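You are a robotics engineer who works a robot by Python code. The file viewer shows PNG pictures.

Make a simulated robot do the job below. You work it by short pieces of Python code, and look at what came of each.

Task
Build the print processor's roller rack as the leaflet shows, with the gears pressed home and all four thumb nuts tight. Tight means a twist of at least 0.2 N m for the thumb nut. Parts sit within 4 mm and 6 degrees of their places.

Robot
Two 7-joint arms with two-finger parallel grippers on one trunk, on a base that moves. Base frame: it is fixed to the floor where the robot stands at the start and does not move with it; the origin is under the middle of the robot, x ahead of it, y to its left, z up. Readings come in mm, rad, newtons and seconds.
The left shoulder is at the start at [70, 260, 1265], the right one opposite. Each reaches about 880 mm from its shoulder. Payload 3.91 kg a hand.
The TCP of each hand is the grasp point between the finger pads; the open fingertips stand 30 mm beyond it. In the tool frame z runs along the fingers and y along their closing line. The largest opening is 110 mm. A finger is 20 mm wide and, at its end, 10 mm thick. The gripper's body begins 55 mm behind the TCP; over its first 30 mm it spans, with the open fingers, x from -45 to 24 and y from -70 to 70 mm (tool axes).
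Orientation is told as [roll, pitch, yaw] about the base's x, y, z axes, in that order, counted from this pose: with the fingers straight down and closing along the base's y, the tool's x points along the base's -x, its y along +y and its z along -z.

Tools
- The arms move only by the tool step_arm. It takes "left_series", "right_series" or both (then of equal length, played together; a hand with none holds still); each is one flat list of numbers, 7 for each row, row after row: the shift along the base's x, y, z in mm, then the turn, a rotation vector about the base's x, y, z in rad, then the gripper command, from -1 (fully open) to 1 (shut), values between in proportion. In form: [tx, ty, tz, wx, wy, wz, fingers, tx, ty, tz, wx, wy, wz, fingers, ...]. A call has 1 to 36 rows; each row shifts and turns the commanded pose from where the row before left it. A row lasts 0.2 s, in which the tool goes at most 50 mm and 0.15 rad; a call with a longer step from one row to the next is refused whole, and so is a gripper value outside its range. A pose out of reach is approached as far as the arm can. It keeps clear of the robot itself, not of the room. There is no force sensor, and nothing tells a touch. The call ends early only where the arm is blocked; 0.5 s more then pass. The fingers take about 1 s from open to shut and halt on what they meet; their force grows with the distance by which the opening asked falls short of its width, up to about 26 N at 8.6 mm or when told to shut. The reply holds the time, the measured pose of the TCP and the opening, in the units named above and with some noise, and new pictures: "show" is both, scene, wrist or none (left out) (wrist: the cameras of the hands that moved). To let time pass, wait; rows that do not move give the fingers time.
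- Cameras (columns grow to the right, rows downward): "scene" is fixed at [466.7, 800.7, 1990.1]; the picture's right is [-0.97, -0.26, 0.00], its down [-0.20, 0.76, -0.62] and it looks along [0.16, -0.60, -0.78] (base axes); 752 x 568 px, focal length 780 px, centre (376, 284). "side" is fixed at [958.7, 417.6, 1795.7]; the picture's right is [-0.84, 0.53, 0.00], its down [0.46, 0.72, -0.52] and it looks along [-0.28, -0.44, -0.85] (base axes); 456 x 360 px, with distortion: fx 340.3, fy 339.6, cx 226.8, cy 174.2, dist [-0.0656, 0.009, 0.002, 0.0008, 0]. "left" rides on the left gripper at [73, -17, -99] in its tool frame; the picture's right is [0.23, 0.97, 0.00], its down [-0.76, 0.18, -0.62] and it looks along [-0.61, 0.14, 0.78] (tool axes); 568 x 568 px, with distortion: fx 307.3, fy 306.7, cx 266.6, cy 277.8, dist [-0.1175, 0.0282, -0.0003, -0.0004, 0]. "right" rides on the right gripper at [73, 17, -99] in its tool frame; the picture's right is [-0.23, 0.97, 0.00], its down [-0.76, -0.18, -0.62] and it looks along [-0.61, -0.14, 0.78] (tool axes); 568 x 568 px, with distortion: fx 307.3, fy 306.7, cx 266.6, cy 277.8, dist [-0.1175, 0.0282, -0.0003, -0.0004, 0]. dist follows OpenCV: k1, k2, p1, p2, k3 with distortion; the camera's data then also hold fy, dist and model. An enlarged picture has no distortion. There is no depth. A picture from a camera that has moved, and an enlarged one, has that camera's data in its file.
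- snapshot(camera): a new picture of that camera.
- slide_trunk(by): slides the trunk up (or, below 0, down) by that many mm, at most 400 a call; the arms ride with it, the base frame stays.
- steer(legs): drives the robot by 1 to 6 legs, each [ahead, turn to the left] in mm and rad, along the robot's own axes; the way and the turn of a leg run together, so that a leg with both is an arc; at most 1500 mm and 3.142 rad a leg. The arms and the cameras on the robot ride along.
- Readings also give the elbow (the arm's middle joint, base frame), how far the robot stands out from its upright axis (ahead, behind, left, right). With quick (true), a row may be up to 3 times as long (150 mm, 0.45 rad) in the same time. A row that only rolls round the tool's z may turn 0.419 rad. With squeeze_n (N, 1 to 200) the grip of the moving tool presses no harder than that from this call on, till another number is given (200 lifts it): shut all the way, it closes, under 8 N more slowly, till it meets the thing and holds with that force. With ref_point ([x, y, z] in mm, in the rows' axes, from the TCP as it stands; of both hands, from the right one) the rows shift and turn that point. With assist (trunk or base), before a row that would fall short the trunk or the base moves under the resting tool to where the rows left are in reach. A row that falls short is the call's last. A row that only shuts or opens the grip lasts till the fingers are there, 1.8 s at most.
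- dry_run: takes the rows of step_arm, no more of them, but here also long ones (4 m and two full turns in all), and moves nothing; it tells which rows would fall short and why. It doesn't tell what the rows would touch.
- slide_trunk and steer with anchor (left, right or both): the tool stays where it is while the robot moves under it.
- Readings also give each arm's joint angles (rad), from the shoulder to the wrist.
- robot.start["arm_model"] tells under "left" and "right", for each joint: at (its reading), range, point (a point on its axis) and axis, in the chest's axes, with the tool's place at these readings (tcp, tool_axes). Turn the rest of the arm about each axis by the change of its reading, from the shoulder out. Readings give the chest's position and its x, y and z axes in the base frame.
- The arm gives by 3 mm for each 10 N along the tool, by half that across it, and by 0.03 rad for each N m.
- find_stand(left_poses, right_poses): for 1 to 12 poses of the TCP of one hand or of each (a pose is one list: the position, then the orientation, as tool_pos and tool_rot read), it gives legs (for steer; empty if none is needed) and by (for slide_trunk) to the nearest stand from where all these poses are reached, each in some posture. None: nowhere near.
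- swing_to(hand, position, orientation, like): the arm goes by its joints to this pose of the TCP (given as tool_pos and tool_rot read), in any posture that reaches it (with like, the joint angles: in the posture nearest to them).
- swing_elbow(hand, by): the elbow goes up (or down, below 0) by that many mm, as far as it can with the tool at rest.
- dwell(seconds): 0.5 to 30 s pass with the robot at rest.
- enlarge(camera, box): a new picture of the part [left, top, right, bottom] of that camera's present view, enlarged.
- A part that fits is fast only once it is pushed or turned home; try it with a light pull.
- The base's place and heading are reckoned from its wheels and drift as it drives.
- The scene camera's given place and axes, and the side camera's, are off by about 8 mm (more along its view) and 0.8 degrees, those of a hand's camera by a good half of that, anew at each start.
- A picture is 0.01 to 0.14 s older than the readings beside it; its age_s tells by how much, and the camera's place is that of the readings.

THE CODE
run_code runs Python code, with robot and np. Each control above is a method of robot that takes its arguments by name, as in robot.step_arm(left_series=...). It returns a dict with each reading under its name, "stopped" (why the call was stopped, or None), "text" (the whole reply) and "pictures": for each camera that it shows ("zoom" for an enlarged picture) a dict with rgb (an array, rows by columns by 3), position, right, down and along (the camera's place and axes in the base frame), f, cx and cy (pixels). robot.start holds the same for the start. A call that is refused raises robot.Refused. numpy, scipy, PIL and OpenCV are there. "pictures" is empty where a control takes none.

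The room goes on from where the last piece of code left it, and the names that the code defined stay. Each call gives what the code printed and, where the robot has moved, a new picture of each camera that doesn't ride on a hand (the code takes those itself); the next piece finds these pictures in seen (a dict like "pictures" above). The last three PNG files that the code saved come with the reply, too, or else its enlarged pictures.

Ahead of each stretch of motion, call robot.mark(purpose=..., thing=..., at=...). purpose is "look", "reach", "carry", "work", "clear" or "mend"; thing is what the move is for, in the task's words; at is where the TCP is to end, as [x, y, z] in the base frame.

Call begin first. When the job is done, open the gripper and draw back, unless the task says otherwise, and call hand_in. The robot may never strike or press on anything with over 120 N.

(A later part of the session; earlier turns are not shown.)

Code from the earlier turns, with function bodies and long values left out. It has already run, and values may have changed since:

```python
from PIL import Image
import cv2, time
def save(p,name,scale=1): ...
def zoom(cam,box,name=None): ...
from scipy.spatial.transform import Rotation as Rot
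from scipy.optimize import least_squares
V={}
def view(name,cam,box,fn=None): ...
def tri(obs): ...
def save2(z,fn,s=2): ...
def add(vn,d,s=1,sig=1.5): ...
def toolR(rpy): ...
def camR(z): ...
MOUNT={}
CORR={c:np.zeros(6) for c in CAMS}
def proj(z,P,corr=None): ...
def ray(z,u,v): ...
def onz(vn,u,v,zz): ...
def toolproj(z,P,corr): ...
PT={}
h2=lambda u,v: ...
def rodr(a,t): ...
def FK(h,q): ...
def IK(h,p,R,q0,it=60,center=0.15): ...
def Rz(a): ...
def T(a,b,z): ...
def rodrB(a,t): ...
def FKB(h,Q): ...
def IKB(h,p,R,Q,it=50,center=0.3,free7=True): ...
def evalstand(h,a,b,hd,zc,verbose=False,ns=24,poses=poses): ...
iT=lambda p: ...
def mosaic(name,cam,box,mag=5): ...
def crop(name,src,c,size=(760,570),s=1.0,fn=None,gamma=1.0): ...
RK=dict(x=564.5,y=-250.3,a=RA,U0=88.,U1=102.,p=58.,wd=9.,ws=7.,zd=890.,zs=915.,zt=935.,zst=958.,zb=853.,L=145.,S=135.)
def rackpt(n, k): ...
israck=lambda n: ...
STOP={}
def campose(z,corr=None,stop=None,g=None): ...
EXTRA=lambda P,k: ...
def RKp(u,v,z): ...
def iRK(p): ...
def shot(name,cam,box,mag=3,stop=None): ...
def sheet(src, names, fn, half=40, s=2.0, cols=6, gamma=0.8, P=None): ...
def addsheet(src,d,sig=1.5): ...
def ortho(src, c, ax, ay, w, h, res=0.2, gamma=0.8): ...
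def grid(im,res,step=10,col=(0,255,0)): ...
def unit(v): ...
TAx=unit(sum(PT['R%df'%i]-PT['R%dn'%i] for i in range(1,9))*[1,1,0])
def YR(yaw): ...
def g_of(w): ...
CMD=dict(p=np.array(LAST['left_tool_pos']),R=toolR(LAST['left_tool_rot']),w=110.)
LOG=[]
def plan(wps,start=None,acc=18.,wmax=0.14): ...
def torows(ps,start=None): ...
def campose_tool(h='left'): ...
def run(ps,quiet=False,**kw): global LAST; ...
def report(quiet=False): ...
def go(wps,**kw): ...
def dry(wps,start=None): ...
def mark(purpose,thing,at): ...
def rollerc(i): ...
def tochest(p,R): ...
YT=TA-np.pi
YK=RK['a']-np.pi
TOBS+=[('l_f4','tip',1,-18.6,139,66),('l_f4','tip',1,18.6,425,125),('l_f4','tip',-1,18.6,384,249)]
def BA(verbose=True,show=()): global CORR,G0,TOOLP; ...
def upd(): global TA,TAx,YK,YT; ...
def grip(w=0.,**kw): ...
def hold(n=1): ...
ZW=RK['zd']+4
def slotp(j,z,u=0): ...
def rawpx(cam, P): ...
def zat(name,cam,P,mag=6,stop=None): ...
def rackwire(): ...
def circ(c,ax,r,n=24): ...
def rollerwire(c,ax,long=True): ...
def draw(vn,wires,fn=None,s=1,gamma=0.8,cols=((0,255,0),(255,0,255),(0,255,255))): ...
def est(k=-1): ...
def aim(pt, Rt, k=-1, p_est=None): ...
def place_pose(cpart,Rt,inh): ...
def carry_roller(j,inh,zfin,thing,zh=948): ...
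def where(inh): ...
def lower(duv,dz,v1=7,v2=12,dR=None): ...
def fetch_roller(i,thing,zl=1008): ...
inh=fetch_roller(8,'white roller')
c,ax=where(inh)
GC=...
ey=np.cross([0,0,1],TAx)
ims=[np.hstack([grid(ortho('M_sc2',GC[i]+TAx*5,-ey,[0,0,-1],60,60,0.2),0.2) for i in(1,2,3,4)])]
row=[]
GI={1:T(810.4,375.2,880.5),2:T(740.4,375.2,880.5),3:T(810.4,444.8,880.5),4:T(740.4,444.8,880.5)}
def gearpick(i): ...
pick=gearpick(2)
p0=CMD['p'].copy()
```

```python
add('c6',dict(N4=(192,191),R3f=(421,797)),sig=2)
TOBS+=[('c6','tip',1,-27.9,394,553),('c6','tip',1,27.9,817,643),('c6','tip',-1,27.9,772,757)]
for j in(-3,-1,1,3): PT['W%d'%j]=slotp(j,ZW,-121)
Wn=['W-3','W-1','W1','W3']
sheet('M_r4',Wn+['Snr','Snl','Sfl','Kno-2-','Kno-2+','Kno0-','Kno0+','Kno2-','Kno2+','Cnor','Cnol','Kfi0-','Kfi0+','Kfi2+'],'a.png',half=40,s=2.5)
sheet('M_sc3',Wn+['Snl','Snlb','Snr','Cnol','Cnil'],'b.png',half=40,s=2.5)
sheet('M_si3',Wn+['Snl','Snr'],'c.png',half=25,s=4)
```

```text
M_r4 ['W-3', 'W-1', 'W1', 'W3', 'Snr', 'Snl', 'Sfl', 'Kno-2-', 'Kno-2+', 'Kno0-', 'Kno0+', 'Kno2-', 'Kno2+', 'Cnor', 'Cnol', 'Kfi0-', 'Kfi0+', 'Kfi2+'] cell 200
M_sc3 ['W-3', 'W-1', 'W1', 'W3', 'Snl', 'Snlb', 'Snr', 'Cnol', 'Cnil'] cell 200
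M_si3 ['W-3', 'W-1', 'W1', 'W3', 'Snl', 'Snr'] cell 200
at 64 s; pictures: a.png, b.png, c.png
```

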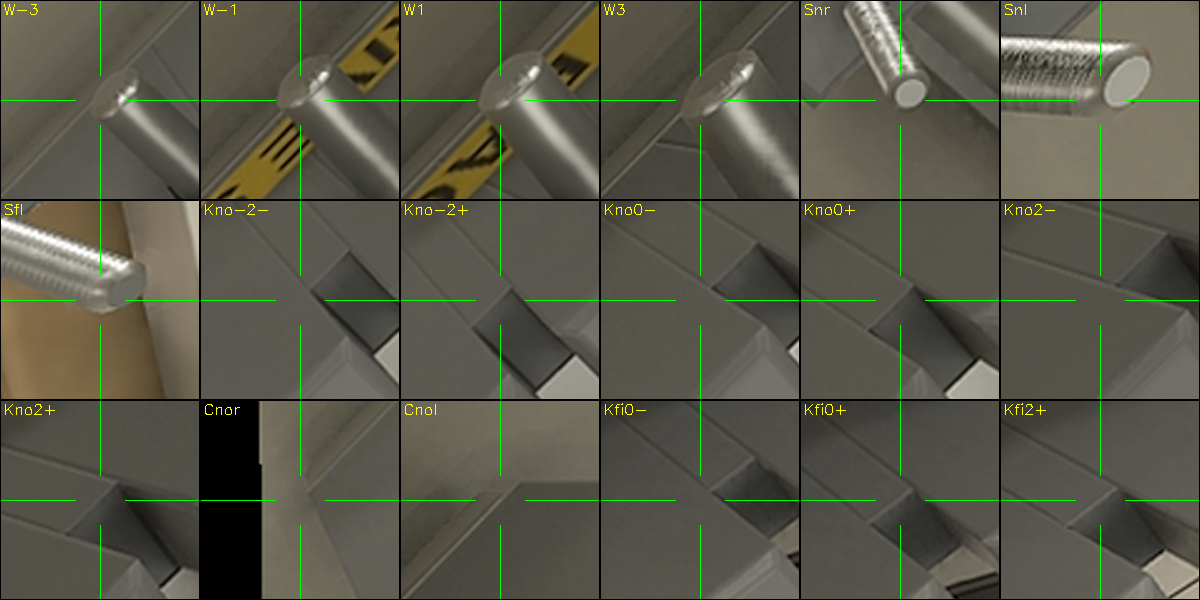

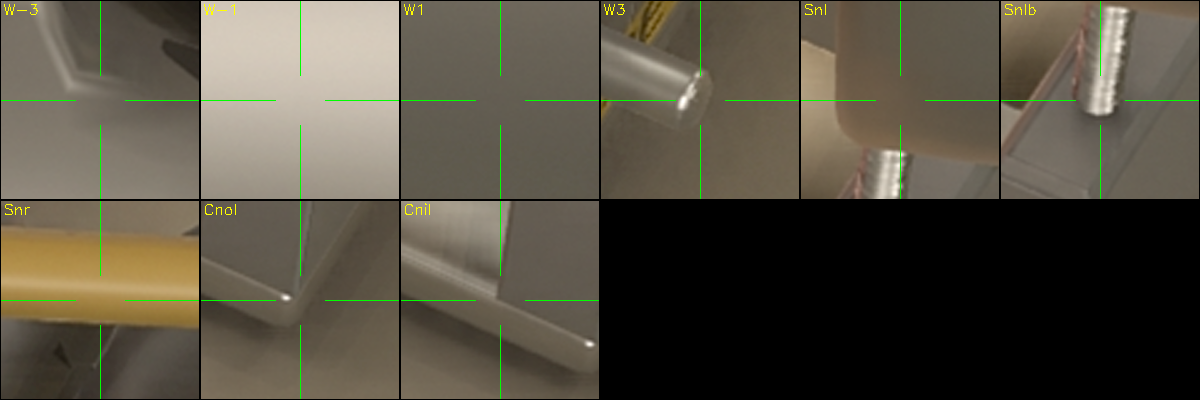

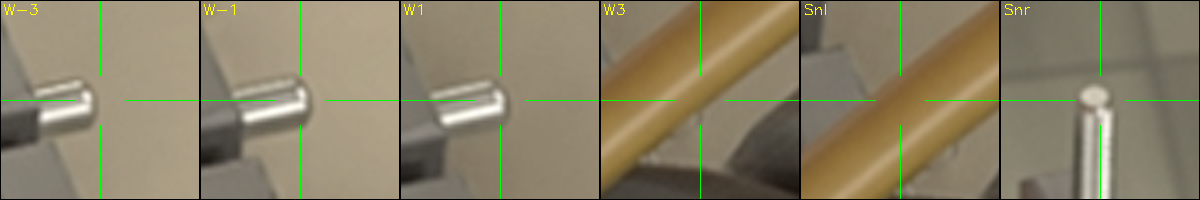

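```python
addsheet('M_r4',{'W-3':(113,91),'W-1':(303,79),'W1':(510,80),'W3':(717,81),'Snr':(910,93),'Snl':(1126,81),'Sfl':(124,287),'Kno-2-':(311,289),'Kno-2+':(511,288),'Kno0-':(712,287),'Kno0+':(913,286),'Kno2-':(1114,286),'Kno2+':(116,483),'Cnor':(309,494),'Cnol':(521,482),'Kfi0-':(713,492),'Kfi0+':(914,490),'Kfi2+':(1115,486)},2.5)
addsheet('M_sc3',{'W3':(696,101),'Snlb':(1099,104),'Cnol':(294,300),'Cnil':(497,297)},2.5)
addsheet('M_si3',{'W-3':(92,101),'W-1':(306,98),'W1':(504,104),'Snr':(1094,96)},3)
def EXTRA(P,k):
    out=[]
    for j in(-3,-1,1,3):
        q=Rz(-k['a'])@(P['W%d'%j]-[k['x'],k['y'],0]);out+=[(q[1]-j*k['p']/2)/0.3,(q[2]-k['zd']-4)/0.3]
    return out
BA(show=['N4','R3f']);print({n:iRK(PT[n]) for n in Wn})
o,d=ray(V['c6'],598,496);print('bore',iT(o+d*((GI[2]-o)@TAx)/(d@TAx)),iT(onz('c6',598,496,880.5)))
```

```text
rms 0.6053954373204937 tool [  9.83  23.84 -63.98  25.11  45.71  -0.02] G0 [-0.02 -3.56] 0.7127312065860374
scene [ 2.05 -0.31  5.74] [ 0.   -0.68  0.49] [2.06 1.97 1.6 ] [0.08 0.09 0.08]
side [ 1.79  2.77 -8.53] [ 0.28 -0.24  0.25] [2.09 1.66 1.35] [0.08 0.11 0.08]
left [ 1.6   1.64 -0.23] [-0.03 -0.56  0.37] [0.23 0.49 0.81] [0.09 0.08 0.07]
right [-0.77 -5.02 -5.01] [-0.16  0.29 -0.17] [0.21 0.48 0.82] [0.08 0.07 0.07]
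{'x': (564.1, 0.4), 'y': (-244.6, 0.43), 'a': (-15.6, 0.08), 'U0': (88.11, 0.13), 'U1': (101.94, 0.15), 'p': (65.95, 0.09), 'wd': (8.47, 0.14), 'ws': (6.39, 0.15), 'zd': (899.8, 0.99), 'zs': (918.52, 0.99), 'zt': (937.18, 0.98), 'zst': (963.03, 0.96), 'zb': (860.89, 1.01), 'L': (149.89, 0.2), 'S': (135.14, 0.16), 'dy': (0.67, 0.2)}
left0 [-0.22  0.    0.21] [ 0.34 -0.8  -0.47]
left1 [0.23 0.49 0.33] [ 1.   -0.21 -1.34]
left2 [ 0.12  0.12 -0.26] [ 0.87 -0.95 -0.09]
left4 [-0.27 -0.24 -0.44] [-0.43 -0.03  0.21]
right0 [ 0.24 -0.05  0.19] [-0.08 -0.56 -0.26]
right1 [-0.06  0.11  0.22] [ 0.72 -0.92  0.87]
right4 [-0.02 -0.46 -0.27] [-1.3   0.3  -0.54]
N4 [882.22  72.41 871.57] [0.56 0.58 1.08]
R3f [773.23  74.62 870.53] [0.61 0.57 1.02]
[('Kni0+', 'c1', [2.7, 0.2]), ('Snl', 'c3', [-0.0, -2.3]), ('L7', 'c5', [-1.3, -2.2])]
{'W-3': array([-120.31,  -98.9 ,  903.78]), 'W-1': array([-122.57,  -33.01,  903.77]), 'W1': array([-121.8 ,   33.09,  903.66]), 'W3': array([-120.99,   99.01,  903.79])}
bore [740.4 375.2 878.9] [741.  375.3 880.5]
at 64 s; pictures: none, as the robot has not moved
```

```python
def aimf(pt,Rt,f=0.6,k=-1):
    p,R=est(k);c=LOG[k]['cmd'];dr=Rot.from_matrix(R@c['R'].T).as_rotvec()
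    return np.array(pt)-f*(p-c['p']),Rot.from_rotvec(-f*dr).as_matrix()@Rt
for i in GI: GI[i]=GI[i]+TAx*0.3-[0,0,0.3]
pt,Rc=aimf(gearpick(2),YR(YT));mark('reach','gear',pt)
go([dict(p=pt+[0,0,25],R=Rc,v=18),dict(p=pt+[0,0,6],v=12),dict(p=pt,v=6)]);grip(0)
def toolray(vn,u,v):
    z=V[vn];Rm,pm=MOUNT[z['cam']];c=CORR[z['cam']];R=Rm@Rot.from_rotvec(c[3:]).as_matrix();o=pm+Rm@c[:3]
    return o,unit(R@np.array([(u-z['cx'])/z['f'],(v-z['cy'])/z['f'],1]))
def toolview(name,box):
    # enlarged hand-camera picture whose camera data are in the tool frame
    z=view(name,'left',box);z['position']=MOUNT['left'][1];z['_R']=MOUNT['left'][0];z['stop']='tool';return z
def gearwire(c,ax): return [circ(c,ax,4.2),circ(c,ax,22,48),circ(c-unit(ax)*12,ax,22,48),circ(c-unit(ax)*16,ax,9)]
pg=(est(-1)[0]+est(-2)[0])/2;Rg=est(-1)[1];inh=Rg.T@(GI[2]-pg);print('in hand',inh)
toolview('h',[195,150,365,320]);draw('h',[gearwire(inh*[1,0,1],[1,0,0])],'a.png',1.7,0.7);
```

```text
t 65.5 cmd [820.85  30.28 899.08] read-cmd [ 1.15 -1.38  1.92] [ 1.8  2.9 -1.6] cam-cmd [ 1.61 -1.71  3.33] [ 3.2  0.  -2.2] open 55.7 
  q [1.323, 1.012, -2.056, 1.436, -0.866, -0.04, -0.62] elbow [771.2, 197.7, 1320.4] chest [144.7, 100.1, 1389.5]
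t 67.0 cmd [820.85  30.28 899.08] read-cmd [ 0.75 -1.68  1.82] [ 2.8  0.2 -1.6] cam-cmd [ 1.24 -1.93  3.21] [ 3.1 -0.3 -2.1] open 42.6 
  q [1.321, 1.011, -2.056, 1.438, -0.866, -0.042, -0.618] elbow [771.7, 200.3, 1319.2] chest [144.5, 100.3, 1389.5]
in hand [ 8.77 -0.06 21.42]
at 67 s; pictures: scene, side, a.png
```

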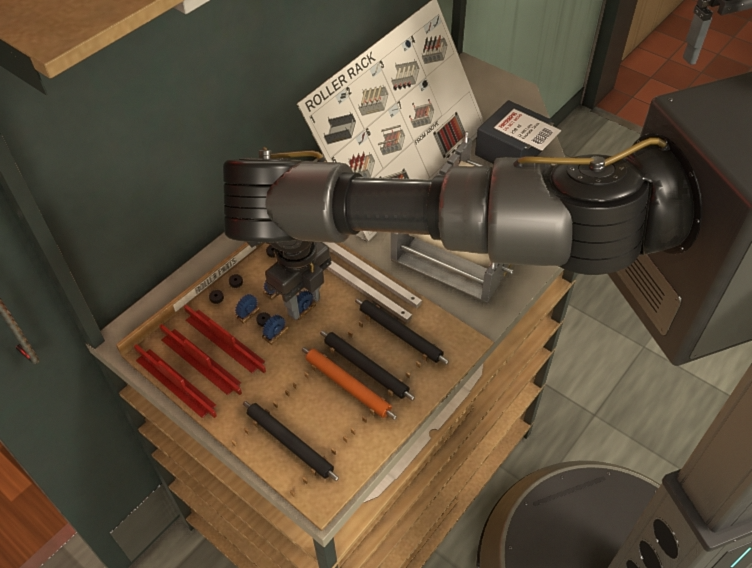

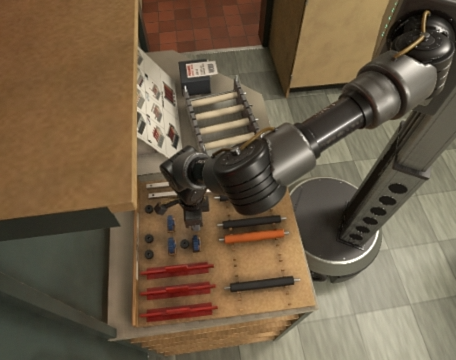

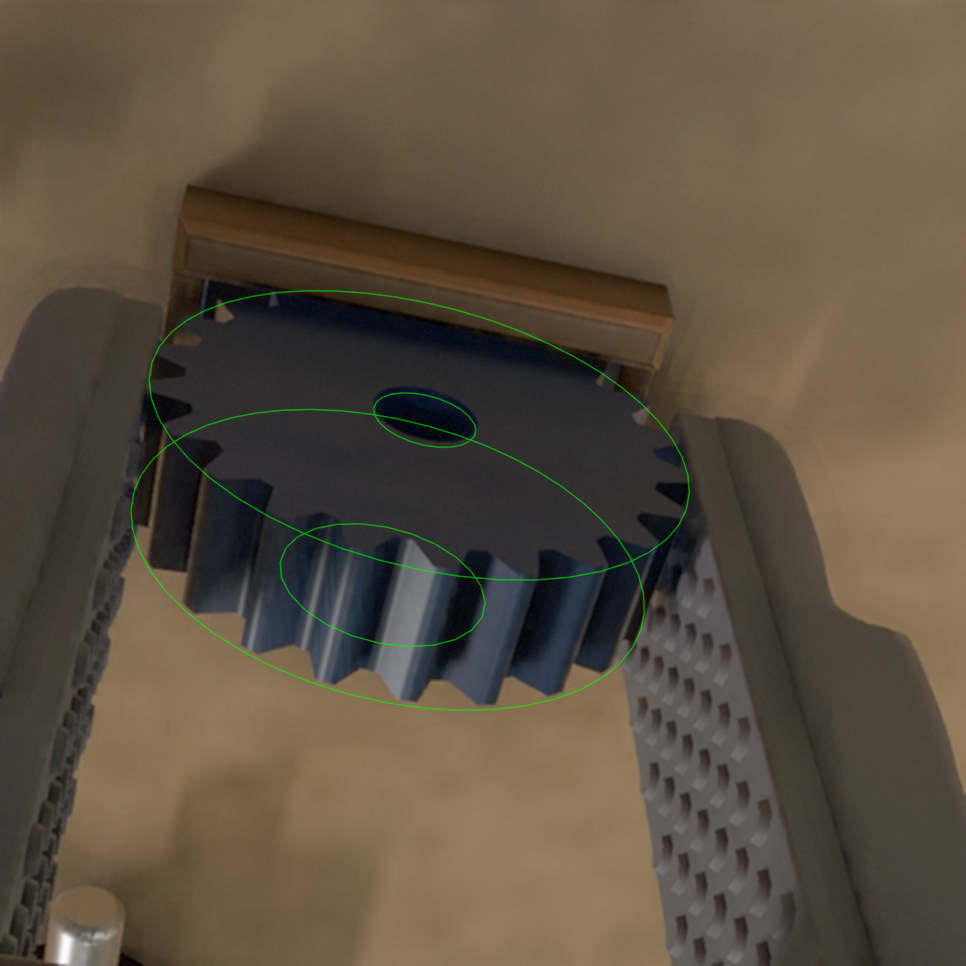

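```python
inh=np.array([9.2,0,21.6]);Ux=Rz(RK['a'])[:,0]
def carry_gear(j,inh):
    Rt=YR(YK);tip=PT['W%d'%j];h=place_pose(tip-Ux*4,Rt,inh);mark('carry','gear',place_pose(tip+Ux*14,Rt,inh));p0=CMD['p'].copy();a=h-Ux*12
    w=[dict(p=p0+[0,0,15],v=15),dict(p=np.r_[p0[:2],1018],r=50),dict(p=np.r_[a[:2]-Ux[:2]*8,1018],yaw=YK,r=35),dict(p=a+[0,0,20],v=30),dict(p=a,v=12,r=8),dict(p=h,v=6)]
    return w
w=carry_gear(1,inh);dry(w);go(w)
def gearcheck(j,inh,stop,cams=('left','right','scene')):
    p,R=est();c=p+R@inh;ax=R[:,0];tip=PT['W%d'%j];print('gear face in rack frame',iRK(c),'rel tip',iRK(c)-iRK(tip),'axis',(Rz(-RK['a'])@ax*1000).round(1))
    for cam,fn,s in zip(cams,('a.png','b.png','c.png'),(1.6,1.6,1.3)):
        zat('g_'+cam,cam,tip,{'left':3.5}.get(cam,6),stop+cam)
        draw('g_'+cam,[rackwire()+[circ(tip,Ux,3.8)],gearwire(c,ax)],fn,s,0.7)
gearcheck(1,inh,'g1')
```

```text
21 every row is in reach
t 71.5 cmd [ 442.96 -176.43  925.26] read-cmd [-1.26 -0.57  0.54] [-0.2  3.2 -0.4] cam-cmd [-0.34 -2.    1.71] [ 2.4 -0.5 -0.8] open 42.6 
  q [1.361, 0.145, -2.044, 1.796, -1.119, -0.311, 0.735] elbow [632.7, -85.3, 1293.8] chest [145.2, 100.3, 1387.9]
gear face in rack frame [-126.27   31.65  904.77] rel tip [-4.46 -1.44  1.11] axis [1000.    -0.6   -1.6]
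at 72 s; pictures: scene, side, a.png, b.png, c.png
```

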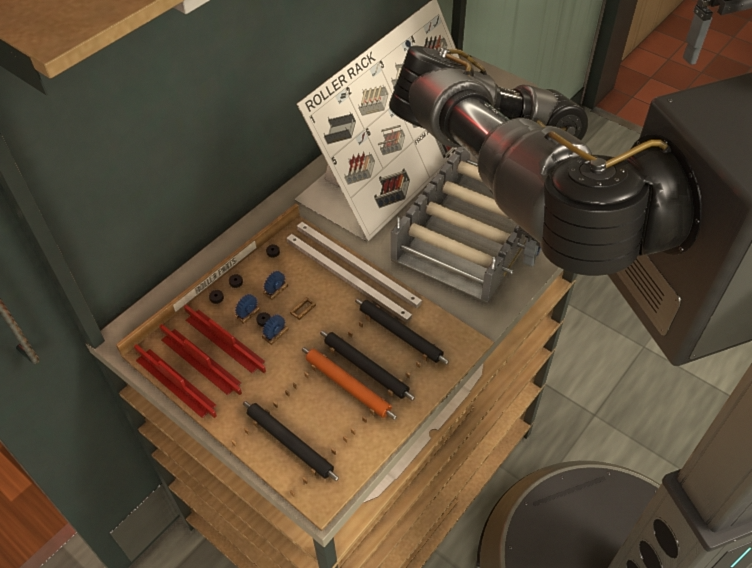

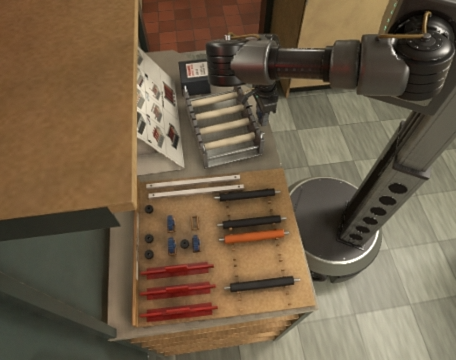

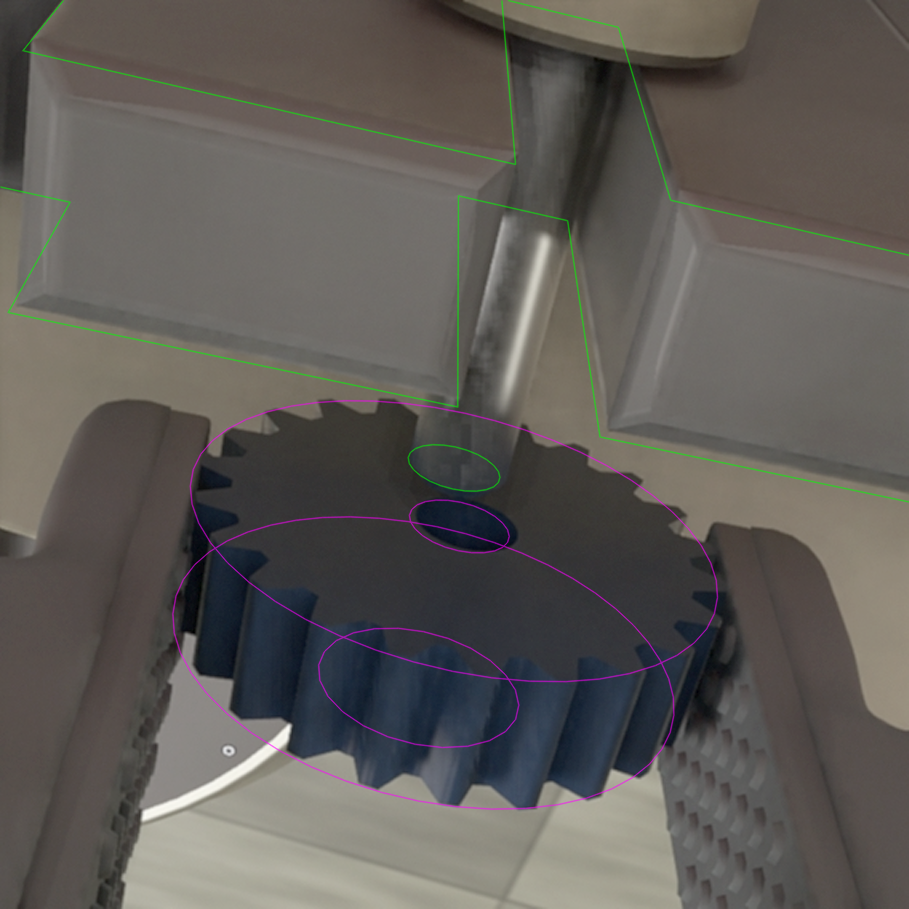

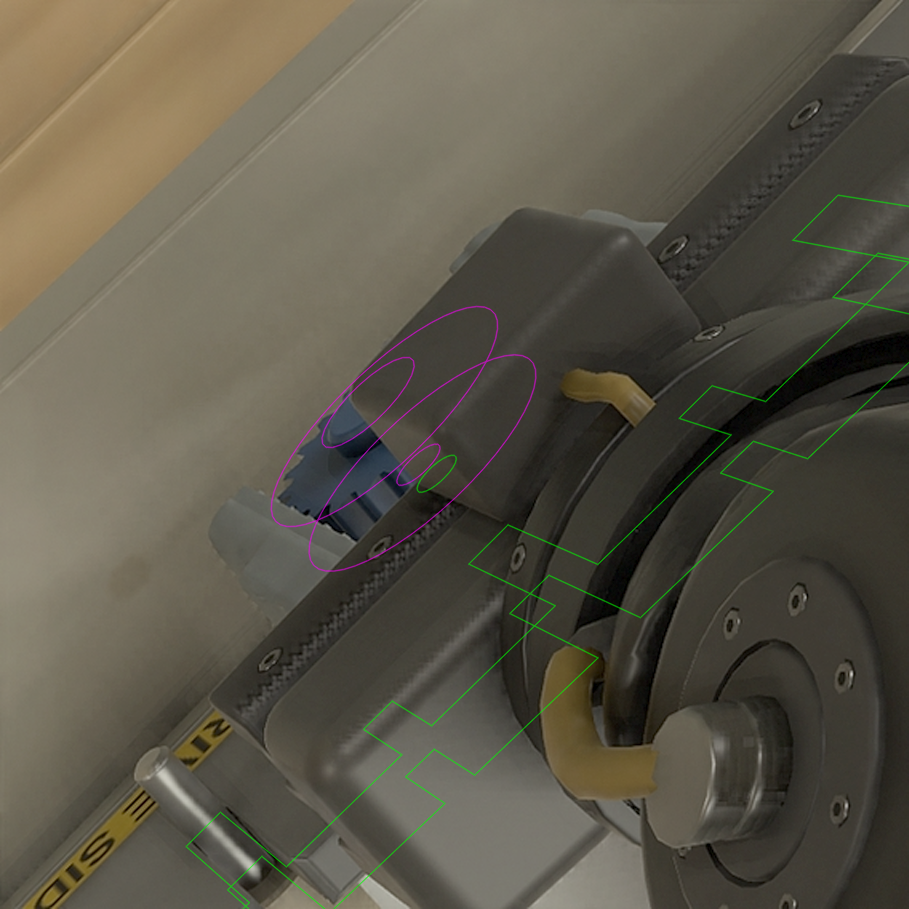

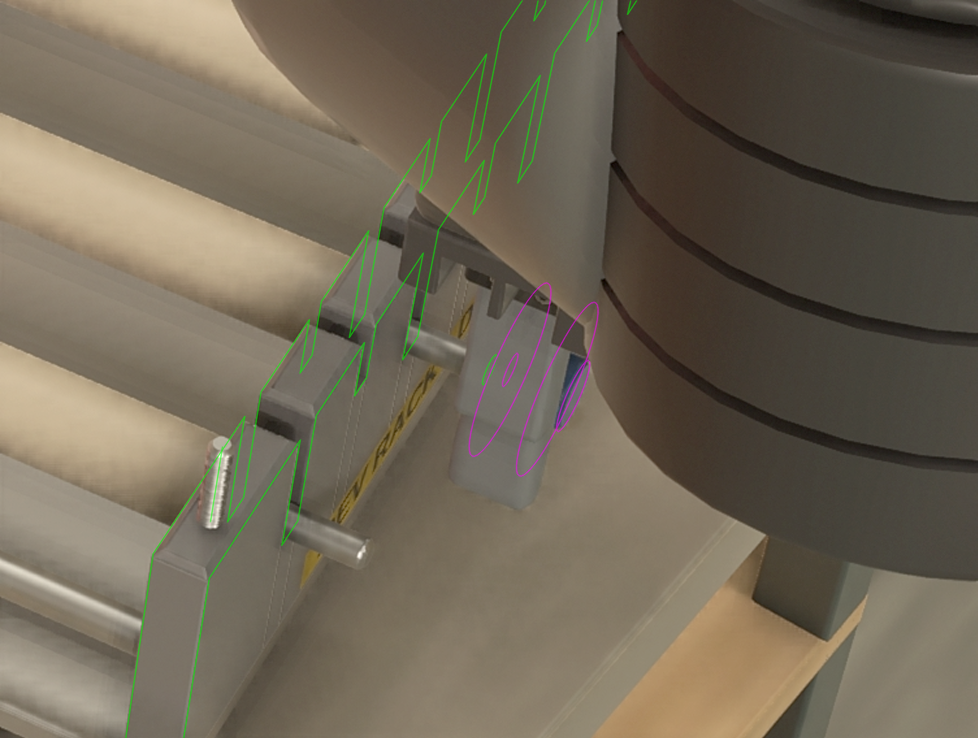

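```python
shot('M_l5','left',[0,60,568,330],4,'left5')
crop('c8','M_l5',slotp(1,920,-95),(1400,700),0.6,'a.png',0.7)
sheet('M_l5',['Kni2-','Kni2+','Kni0-','Kni0+','Kni-2-','Kni-2+','Kno2-','Kno2+','Kno0-','Kno0+','Snl','Snlb','Snr','Snrb','Cnil','Cnir','W1','W-1'],'b.png',half=50,s=2,gamma=0.6)
```

```text
M_l5 ['Kni2-', 'Kni2+', 'Kni0-', 'Kni0+', 'Kni-2-', 'Kni-2+', 'Kno2-', 'Kno2+', 'Kno0-', 'Kno0+', 'Cnil', 'Cnir', 'W1', 'W-1'] cell 200
at 72 s; pictures: a.png, b.png
```

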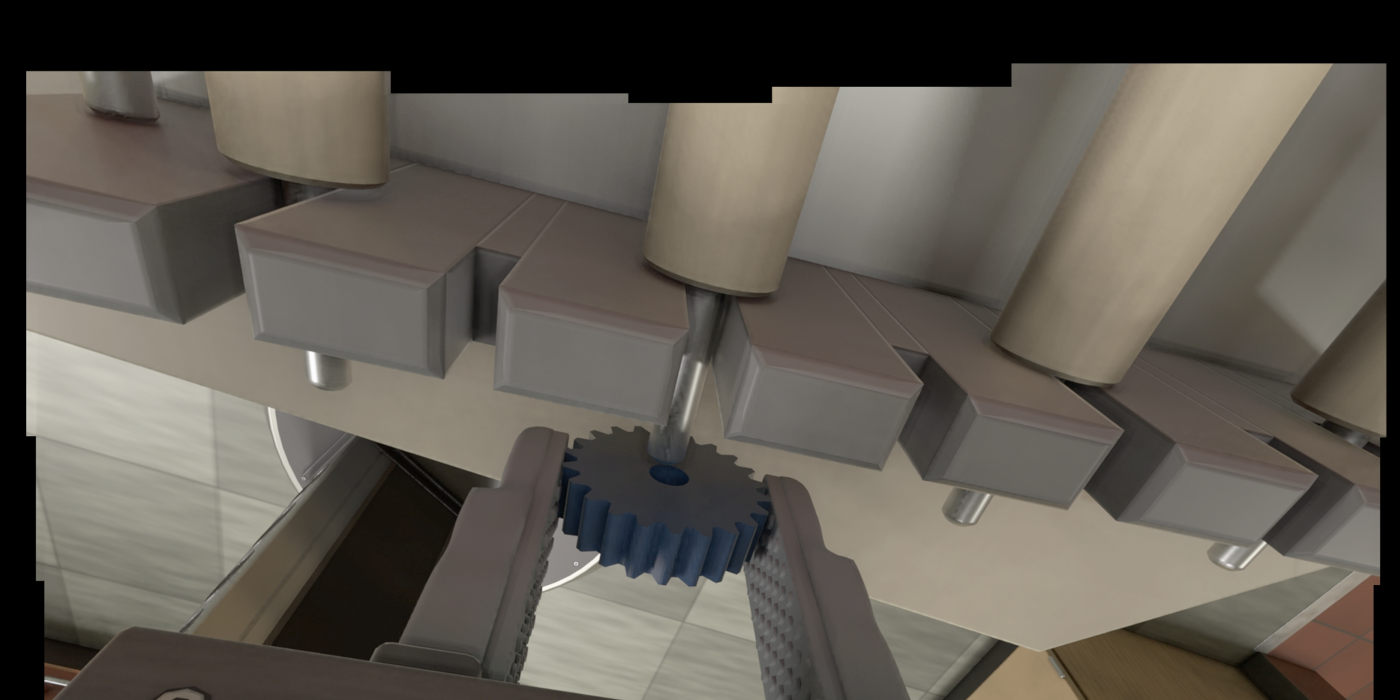

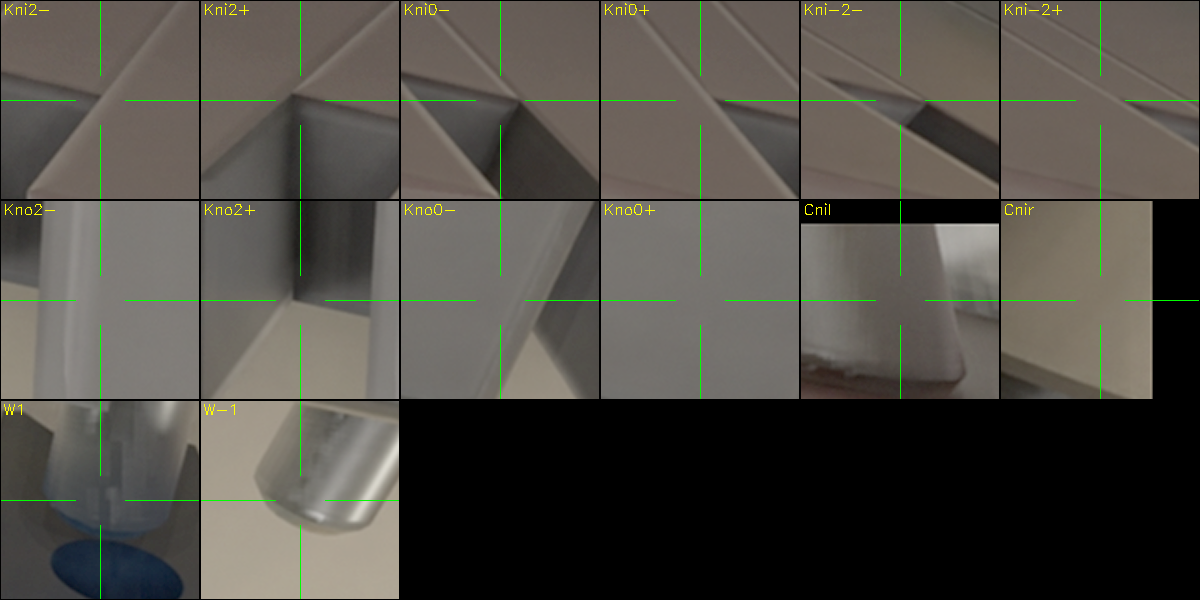

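```python
_rackpt=rackpt
def rackpt(n,k):
    if n[0]=='K' and n[-1]=='B':
        p=_rackpt(n[:-1],k);p[2]=k['zb'];return p
    return _rackpt(n,k)
addsheet('M_l5',{'Kni2+':(292,94),'Kni0-':(521,102),'Kni-2-':(926,101),'Kno2+':(293,299)},2.5)
addsheet('M_l5',{'W1':(108,506),'W-1':(316,499)},5)
sheet('M_l5',['Kni2+B','Kni2-B','Kni0+B','Kni0-B','W3','W-3'],'b.png',half=50,s=2,gamma=0.6)
```

```text
M_l5 ['Kni2+B', 'Kni2-B', 'Kni0+B', 'Kni0-B', 'W3', 'W-3'] cell 200
at 72 s; pictures: b.png
```

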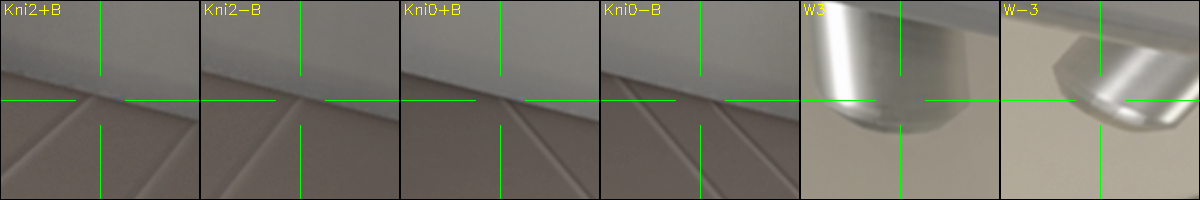

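```python
addsheet('M_l5',{'Kni2+B':(97,95),'Kni2-B':(304,96),'Kni0+B':(503,98),'Kni0-B':(706,98)},3)
addsheet('M_l5',{'W3':(893,101),'W-3':(1120,98)},5)
BA();print({n:iRK(PT[n]) for n in Wn});Ux=Rz(RK['a'])[:,0]
def toolfromview(vn):
    R,o=campose(V[vn]);Rm,pm=MOUNT['left'];c=CORR['left'];Rc=Rm@Rot.from_rotvec(c[3:]).as_matrix();oc=pm+Rm@c[:3]
    Rt=R@Rc.T;return o-Rt@oc,Rt
p,R=toolfromview('M_l5');print('tool by vision - est',p-est()[0])
toolview('h',[215,170,345,300])
im=V['h']['rgb'].astype(float);u,v=proj(V['h'],inh);print(u,v)
def fit_blob(vn,c,rad,score,thr=None):
    z=V[vn];im=z['rgb'].astype(np.float32);s=cv2.GaussianBlur(score(im),(0,0),1.0);Y,X=np.mgrid[:s.shape[0],:s.shape[1]];m=np.hypot(X-c[0],Y-c[1])<rad
    inner=np.median(s[np.hypot(X-c[0],Y-c[1])<rad*0.2]);outer=np.median(s[m&(np.hypot(X-c[0],Y-c[1])>rad*0.85)]);t=(inner+outer)/2 if thr is None else thr
    b=((s>t) if inner>outer else (s<t))&m;n,lab=cv2.connectedComponents(b.astype(np.uint8));l=lab[int(c[1]),int(c[0])]
    cnt=max(cv2.findContours((lab==l).astype(np.uint8),cv2.RETR_EXTERNAL,cv2.CHAIN_APPROX_NONE)[0],key=len);return cv2.fitEllipse(cnt)
e=fit_blob('h',(u,v),55,lambda im:-im[...,0]);print(e)
o,d=toolray('h',*e[0])
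for zz in(20.6,21.6,22.6):
    q=o+d*(zz-o[2])/d[2];print(q,'rel tip',iRK(p+R@q)-iRK(PT['W1']))
draw('h',[gearwire(o+d*(21.6-o[2])/d[2],[1,0,0])],'a.png',1.8,0.6);
```

```text
rms 0.6119016801059084 tool [  9.81  23.66 -63.77  25.15  45.77  -0.03] G0 [-0.04 -3.83] 0.7175062807404702
scene [ 2.17 -0.29  6.05] [ 0.01 -0.69  0.48] [2.05 1.95 1.56] [0.08 0.09 0.07]
side [ 2.15  2.91 -8.24] [ 0.29 -0.26  0.24] [2.05 1.64 1.33] [0.08 0.1  0.08]
left [ 1.49  1.64 -0.  ] [-0.02 -0.53  0.38] [0.21 0.47 0.76] [0.08 0.07 0.06]
right [-0.75 -5.07 -4.83] [-0.17  0.3  -0.18] [0.21 0.48 0.77] [0.07 0.07 0.06]
{'x': (564.21, 0.35), 'y': (-244.67, 0.36), 'a': (-15.58, 0.07), 'U0': (88.1, 0.11), 'U1': (101.9, 0.13), 'p': (65.92, 0.09), 'wd': (8.47, 0.14), 'ws': (6.61, 0.11), 'zd': (900.02, 0.93), 'zs': (918.83, 0.93), 'zt': (937.37, 0.93), 'zst': (963.22, 0.92), 'zb': (861.08, 0.96), 'L': (149.81, 0.19), 'S': (135.09, 0.15), 'dy': (0.61, 0.19)}
left0 [-0.24 -0.08  0.34] [ 0.03 -0.89 -0.5 ]
left1 [0.24 0.49 0.43] [ 0.83 -0.19 -1.31]
left2 [ 0.19 -0.02 -0.02] [ 0.92 -0.82  0.07]
left4 [-0.3  -0.24 -0.38] [-0.41  0.02  0.25]
left5 [-0.23  0.15 -0.85] [-0.65 -0.25 -0.22]
right0 [0.27 0.03 0.29] [-0.18 -0.6  -0.21]
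right1 [0.03 0.1  0.29] [ 0.75 -1.16  0.87]
right4 [ 0.05 -0.47 -0.2 ] [-1.35  0.08 -0.34]
[('Kni0+', 'c1', [3.0, 0.3]), ('Snl', 'c3', [0.1, -2.4])]
{'W-3': array([-120.05,  -98.88,  903.94]), 'W-1': array([-122.33,  -33.04,  903.96]), 'W1': array([-121.8 ,   32.99,  903.94]), 'W3': array([-120.93,   98.94,  904.  ])}
tool by vision - est [ 0.26 -0.61 -0.29]
240.4775346395815 226.74242917350716
((237.42567443847656, 224.09910583496094), (44.69211196899414, 84.91378784179688), 113.11174774169922)
[ 9.94 -0.5  20.6 ] rel tip [-3.39 -1.27  1.56]
[ 9.43 -0.37 21.6 ] rel tip [-3.91 -1.39  0.56]
[ 8.91 -0.25 22.6 ] rel tip [-4.42 -1.51 -0.44]
at 72 s; pictures: a.png
```

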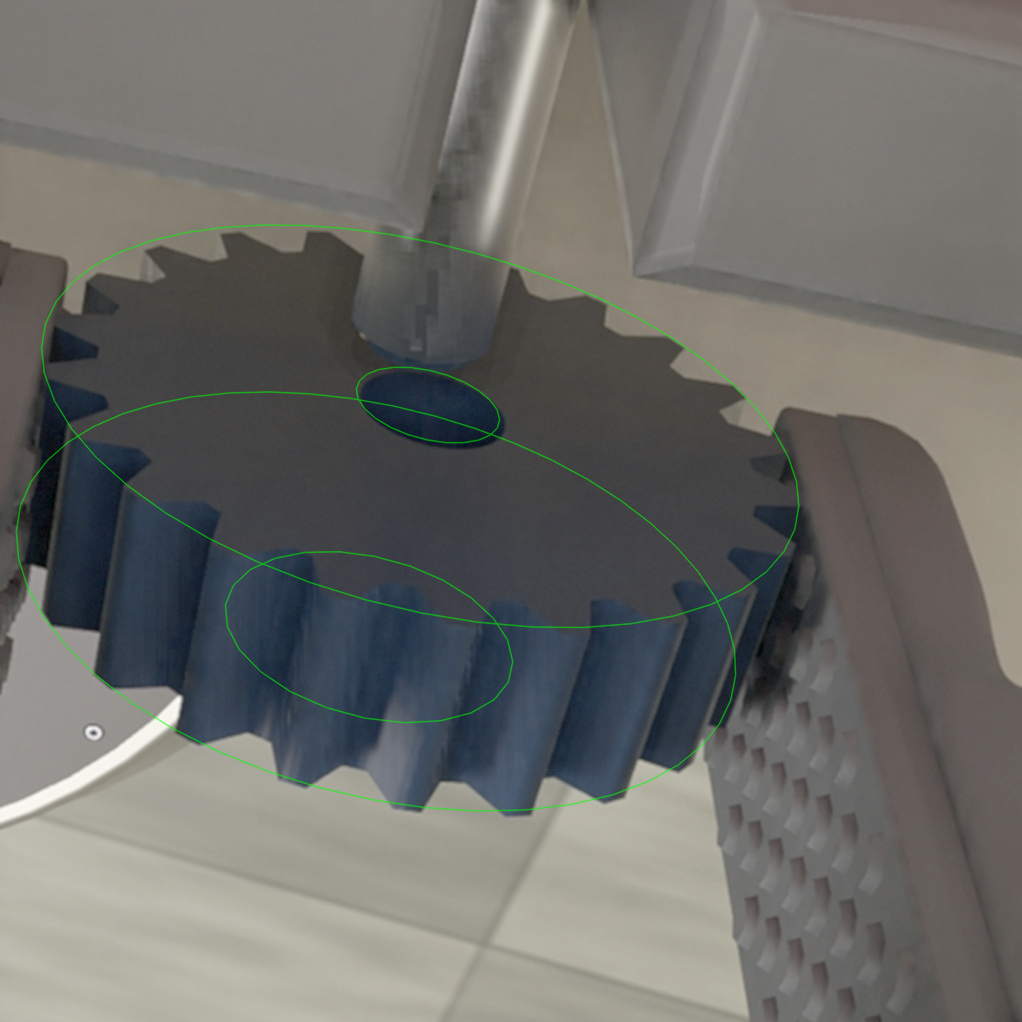

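```python
inh=np.array([9.2,-0.2,21.6])
def rk(du,dv,dz): return Rz(RK['a'])@np.array([du,dv,dz],float)
mark('work','gear',CMD['p']+rk(20,1.5,-0.5))
p0=CMD['p'].copy()
go([dict(p=p0+rk(1.5,1.5,-0.5),v=2.5),dict(p=p0+rk(8.5,1.5,-0.5),v=2.5)])
def gearlook(j,inh,stop,others=('scene','side')):
    p,R=est();c=p+R@inh;ax=R[:,0];tip=PT['W%d'%j];print('gear face in rack frame',iRK(c),'rel tip',iRK(c)-iRK(tip),'axis',(Rz(-RK['a'])@ax*1000).round(1))
    z=view('g_left','left',[170,30,420,280]);z['stop']=stop;draw('g_left',[rackwire()+[circ(tip,Ux,3.8)],gearwire(c,ax)],'a.png',1.6,0.7)
    for cam,fn,s in zip(others,('b.png','c.png'),(1.2,1.9)):
        zat('g_'+cam,cam,tip+Ux*(0 if cam=='scene' else 60),6 if cam=='scene' else 4,stop+cam);draw('g_'+cam,[rackwire()+[circ(tip,Ux,3.8)],gearwire(c,ax)],fn,s,0.7)
gearlook(1,inh,'g2')
```

```text
t 72.6 cmd [ 451.55 -177.27  924.76] read-cmd [-1.35 -0.33  1.54] [-0.2  3.2 -2.4] cam-cmd [-0.65 -2.29  0.94] [ 0.1 -1.3 -0.8] open 42.6 
  q [1.365, 0.164, -2.046, 1.794, -1.114, -0.305, 0.714] elbow [640.7, -81.1, 1297.0] chest [144.9, 100.2, 1387.8]
gear face in rack frame [-118.06   33.31  904.39] rel tip [3.74 0.32 0.45] axis [1000.    -1.9   -0.9]
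at 73 s; pictures: scene, side, a.png, b.png, c.png
```

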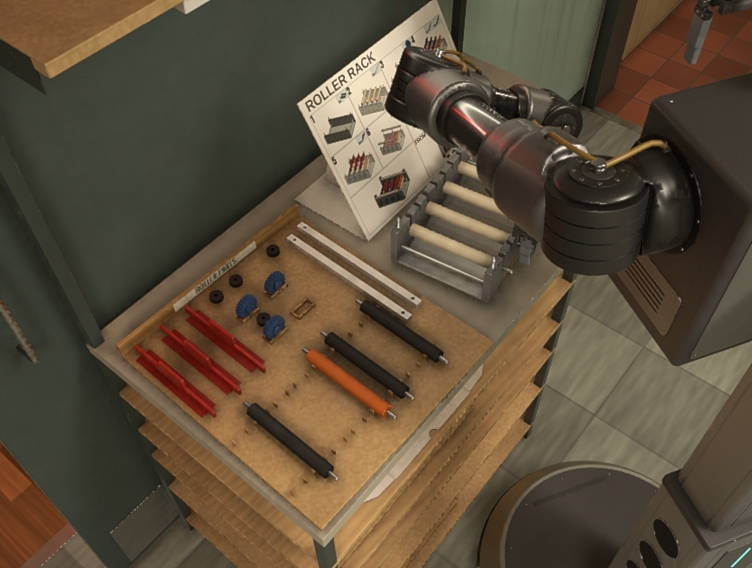

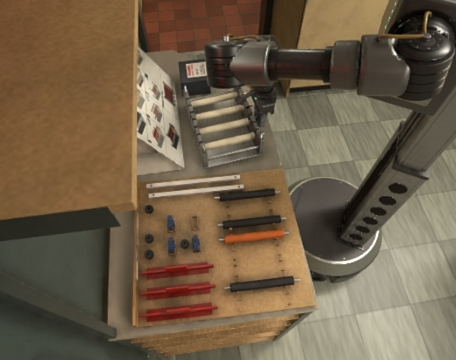

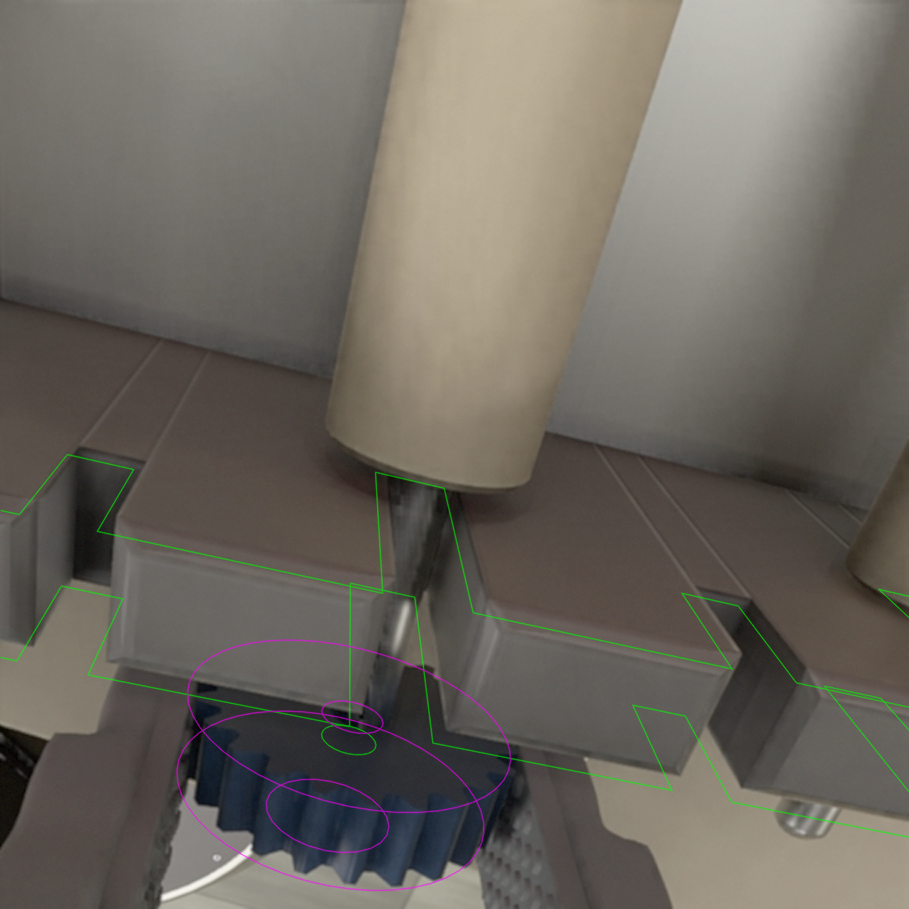

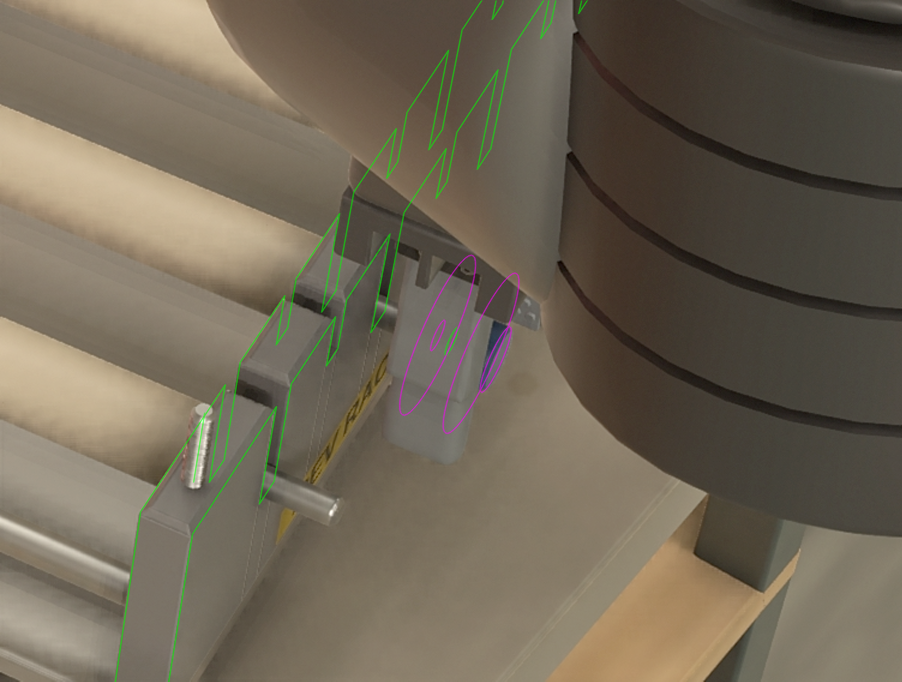

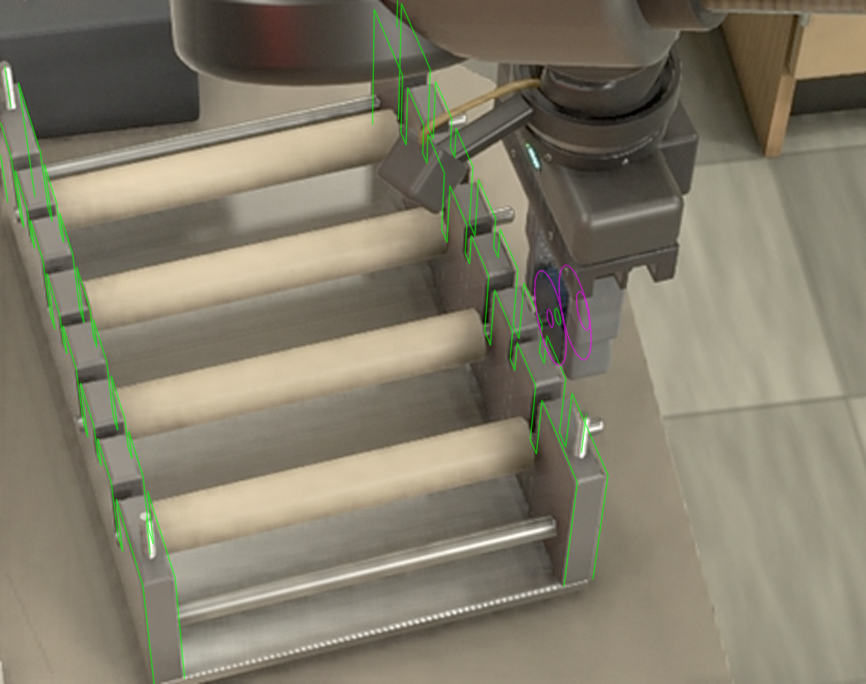

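```python
def patch(z,P,ax,ay,half,res):
    n=int(2*half/res);X,Y=np.meshgrid((np.arange(n)-(n-1)/2)*res,(np.arange(n)-(n-1)/2)*res)
    uv=proj(z,np.array(P)+X.reshape(-1,1)*ax+Y.reshape(-1,1)*ay).astype(np.float32).reshape(n,n,2)
    g=z['rgb'].astype(np.float32).mean(2);ok=(uv[...,0].min()>0)&(uv[...,1].min()>0)&(uv[...,0].max()<g.shape[1]-1)&(uv[...,1].max()<g.shape[0]-1)
    im=cv2.remap(g,uv[...,0],uv[...,1],cv2.INTER_CUBIC);return im,ok and im.min()>2
def match(ref,new,P,ax,ay,half=4.,search=3.,res=0.1):
    a,ok1=patch(V[ref],P,ax,ay,half,res);b,ok2=patch(V[new],P,ax,ay,half+search,res)
    if not(ok1 and ok2): return None
    hp=lambda im:cv2.GaussianBlur(im,(0,0),1.5)-cv2.GaussianBlur(im,(0,0),8)
    m=cv2.matchTemplate(hp(b),hp(a),cv2.TM_CCOEFF_NORMED);y,x=np.unravel_index(m.argmax(),m.shape)
    if not(0<x<m.shape[1]-1 and 0<y<m.shape[0]-1): return None
    dx=x+.5*(m[y,x-1]-m[y,x+1])/(m[y,x-1]-2*m[y,x]+m[y,x+1])-(m.shape[1]-1)/2;dy=y+.5*(m[y-1,x]-m[y+1,x])/(m[y-1,x]-2*m[y,x]+m[y+1,x])-(m.shape[0]-1)/2
    return proj(V[new],np.array(P)+res*(dx*ax+dy*ay)),m.max()
def pnp(vn,obs,sp=1.0,sr=0.002,sig=1.5):
    z=V[vn];st=z['stop']
    def f(x):
        R,o=campose(z,None,{st:x});q=(np.array([a for a,b in obs])-o)@R
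        return np.r_[((q[:,:2]/q[:,2:]*z['f']+[z['cx'],z['cy']]-np.array([b for a,b in obs]))/sig).ravel(),x[:3]/sp,x[3:]/sr]
    s=least_squares(f,np.zeros(6),x_scale=[1,1,1,.002,.002,.002],loss='soft_l1');STOP[st]=s.x
    print('pnp',len(obs),s.x[:3],s.x[3:]*1000,'res',np.abs(s.fun[:-6]).max().round(1),np.sqrt((s.fun[:-6]**2).mean()).round(2))
Vx=np.cross([0,0,1],Ux);Zx=np.array([0,0,1.])
def regnear(vn,j,j0=1,ref='M_l5'):
    # register a hand view over the drive plate by the corners of its teeth (tops), matched against the reference view
    for it in range(2):
        obs=[]
        for jj in range(j0-2,j0+3):
            if abs(jj)>3 or abs(jj+j-j0)>3: continue
            for sv in(-1,1):
                w=RK['wd' if jj%2 else 'ws']/2+1.5
                for u in(-89.5,-100.5):
                    P=RKp(u,jj*RK['p']/2+sv*w,RK['zt']-0.5);sh=Vx*(j-j0)*RK['p']/2
                    z=dict(V[ref]);z['position']=z['position']+sh;V['_ref']=z
                    m=match('_ref',vn,P+sh,Ux,Vx,3.,3. if it==0 else 1.)
                    if m and m[1]>0.8: obs.append((P+sh,m[0]))
        pnp(vn,obs)
    return toolfromview(vn)
shot('M_l6','left',[60,60,500,330],4,'left6')
p,R=regnear('M_l6',1);print('tool by vision - est',rk(1,0,0)@(p-est()[0]),Vx@(p-est()[0]),(p-est()[0])[2],'gear',iRK(p+R@inh))
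c=p+R@inh
crop('c8','M_l6',c+Ux*10,(1000,800),1.0);draw('c8',[rackwire(),gearwire(c,R[:,0]),rollerwire(PT['W1']+Ux*121,Ux)],'a.png',1,0.6);
```

```text
pnp 12 [-0.64  1.24  0.31] [ 0.94  0.08 -0.45] res 1.3 0.47
pnp 13 [-0.62  1.25  0.32] [ 0.87  0.11 -0.34] res 1.4 0.47
tool by vision - est -0.37093654918785 0.29077793806001645 0.036714060870963294 gear [-118.39   33.64  904.45]
at 73 s; pictures: a.png
```

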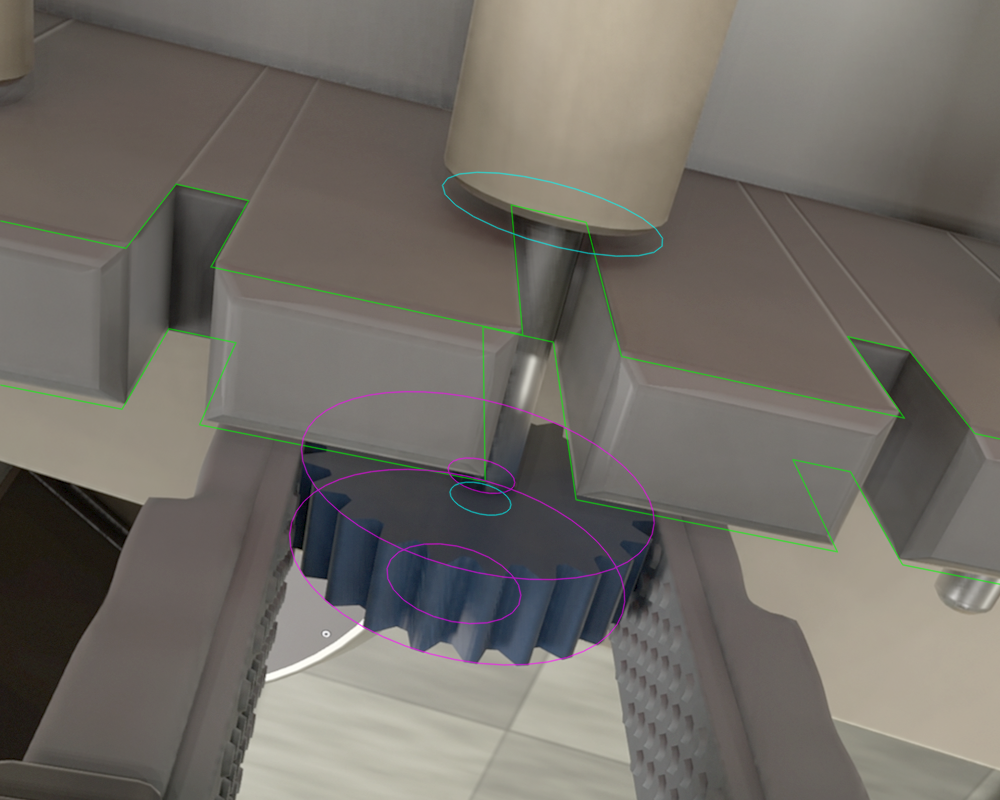

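```python
z=zat('t','left',c,6,'left6');crop('t2','t',c,(900,800),2.5);draw('t2',[[circ(c,Ux,4.2)],[circ(slotp(1,ZW,u),Ux,3.9) for u in(-118.4,-110)]],'a.png',1,0.5)
crop('t3','t',c,(900,800),2.5,'b.png',0.45);
```

```text
at 73 s; pictures: a.png, b.png
```

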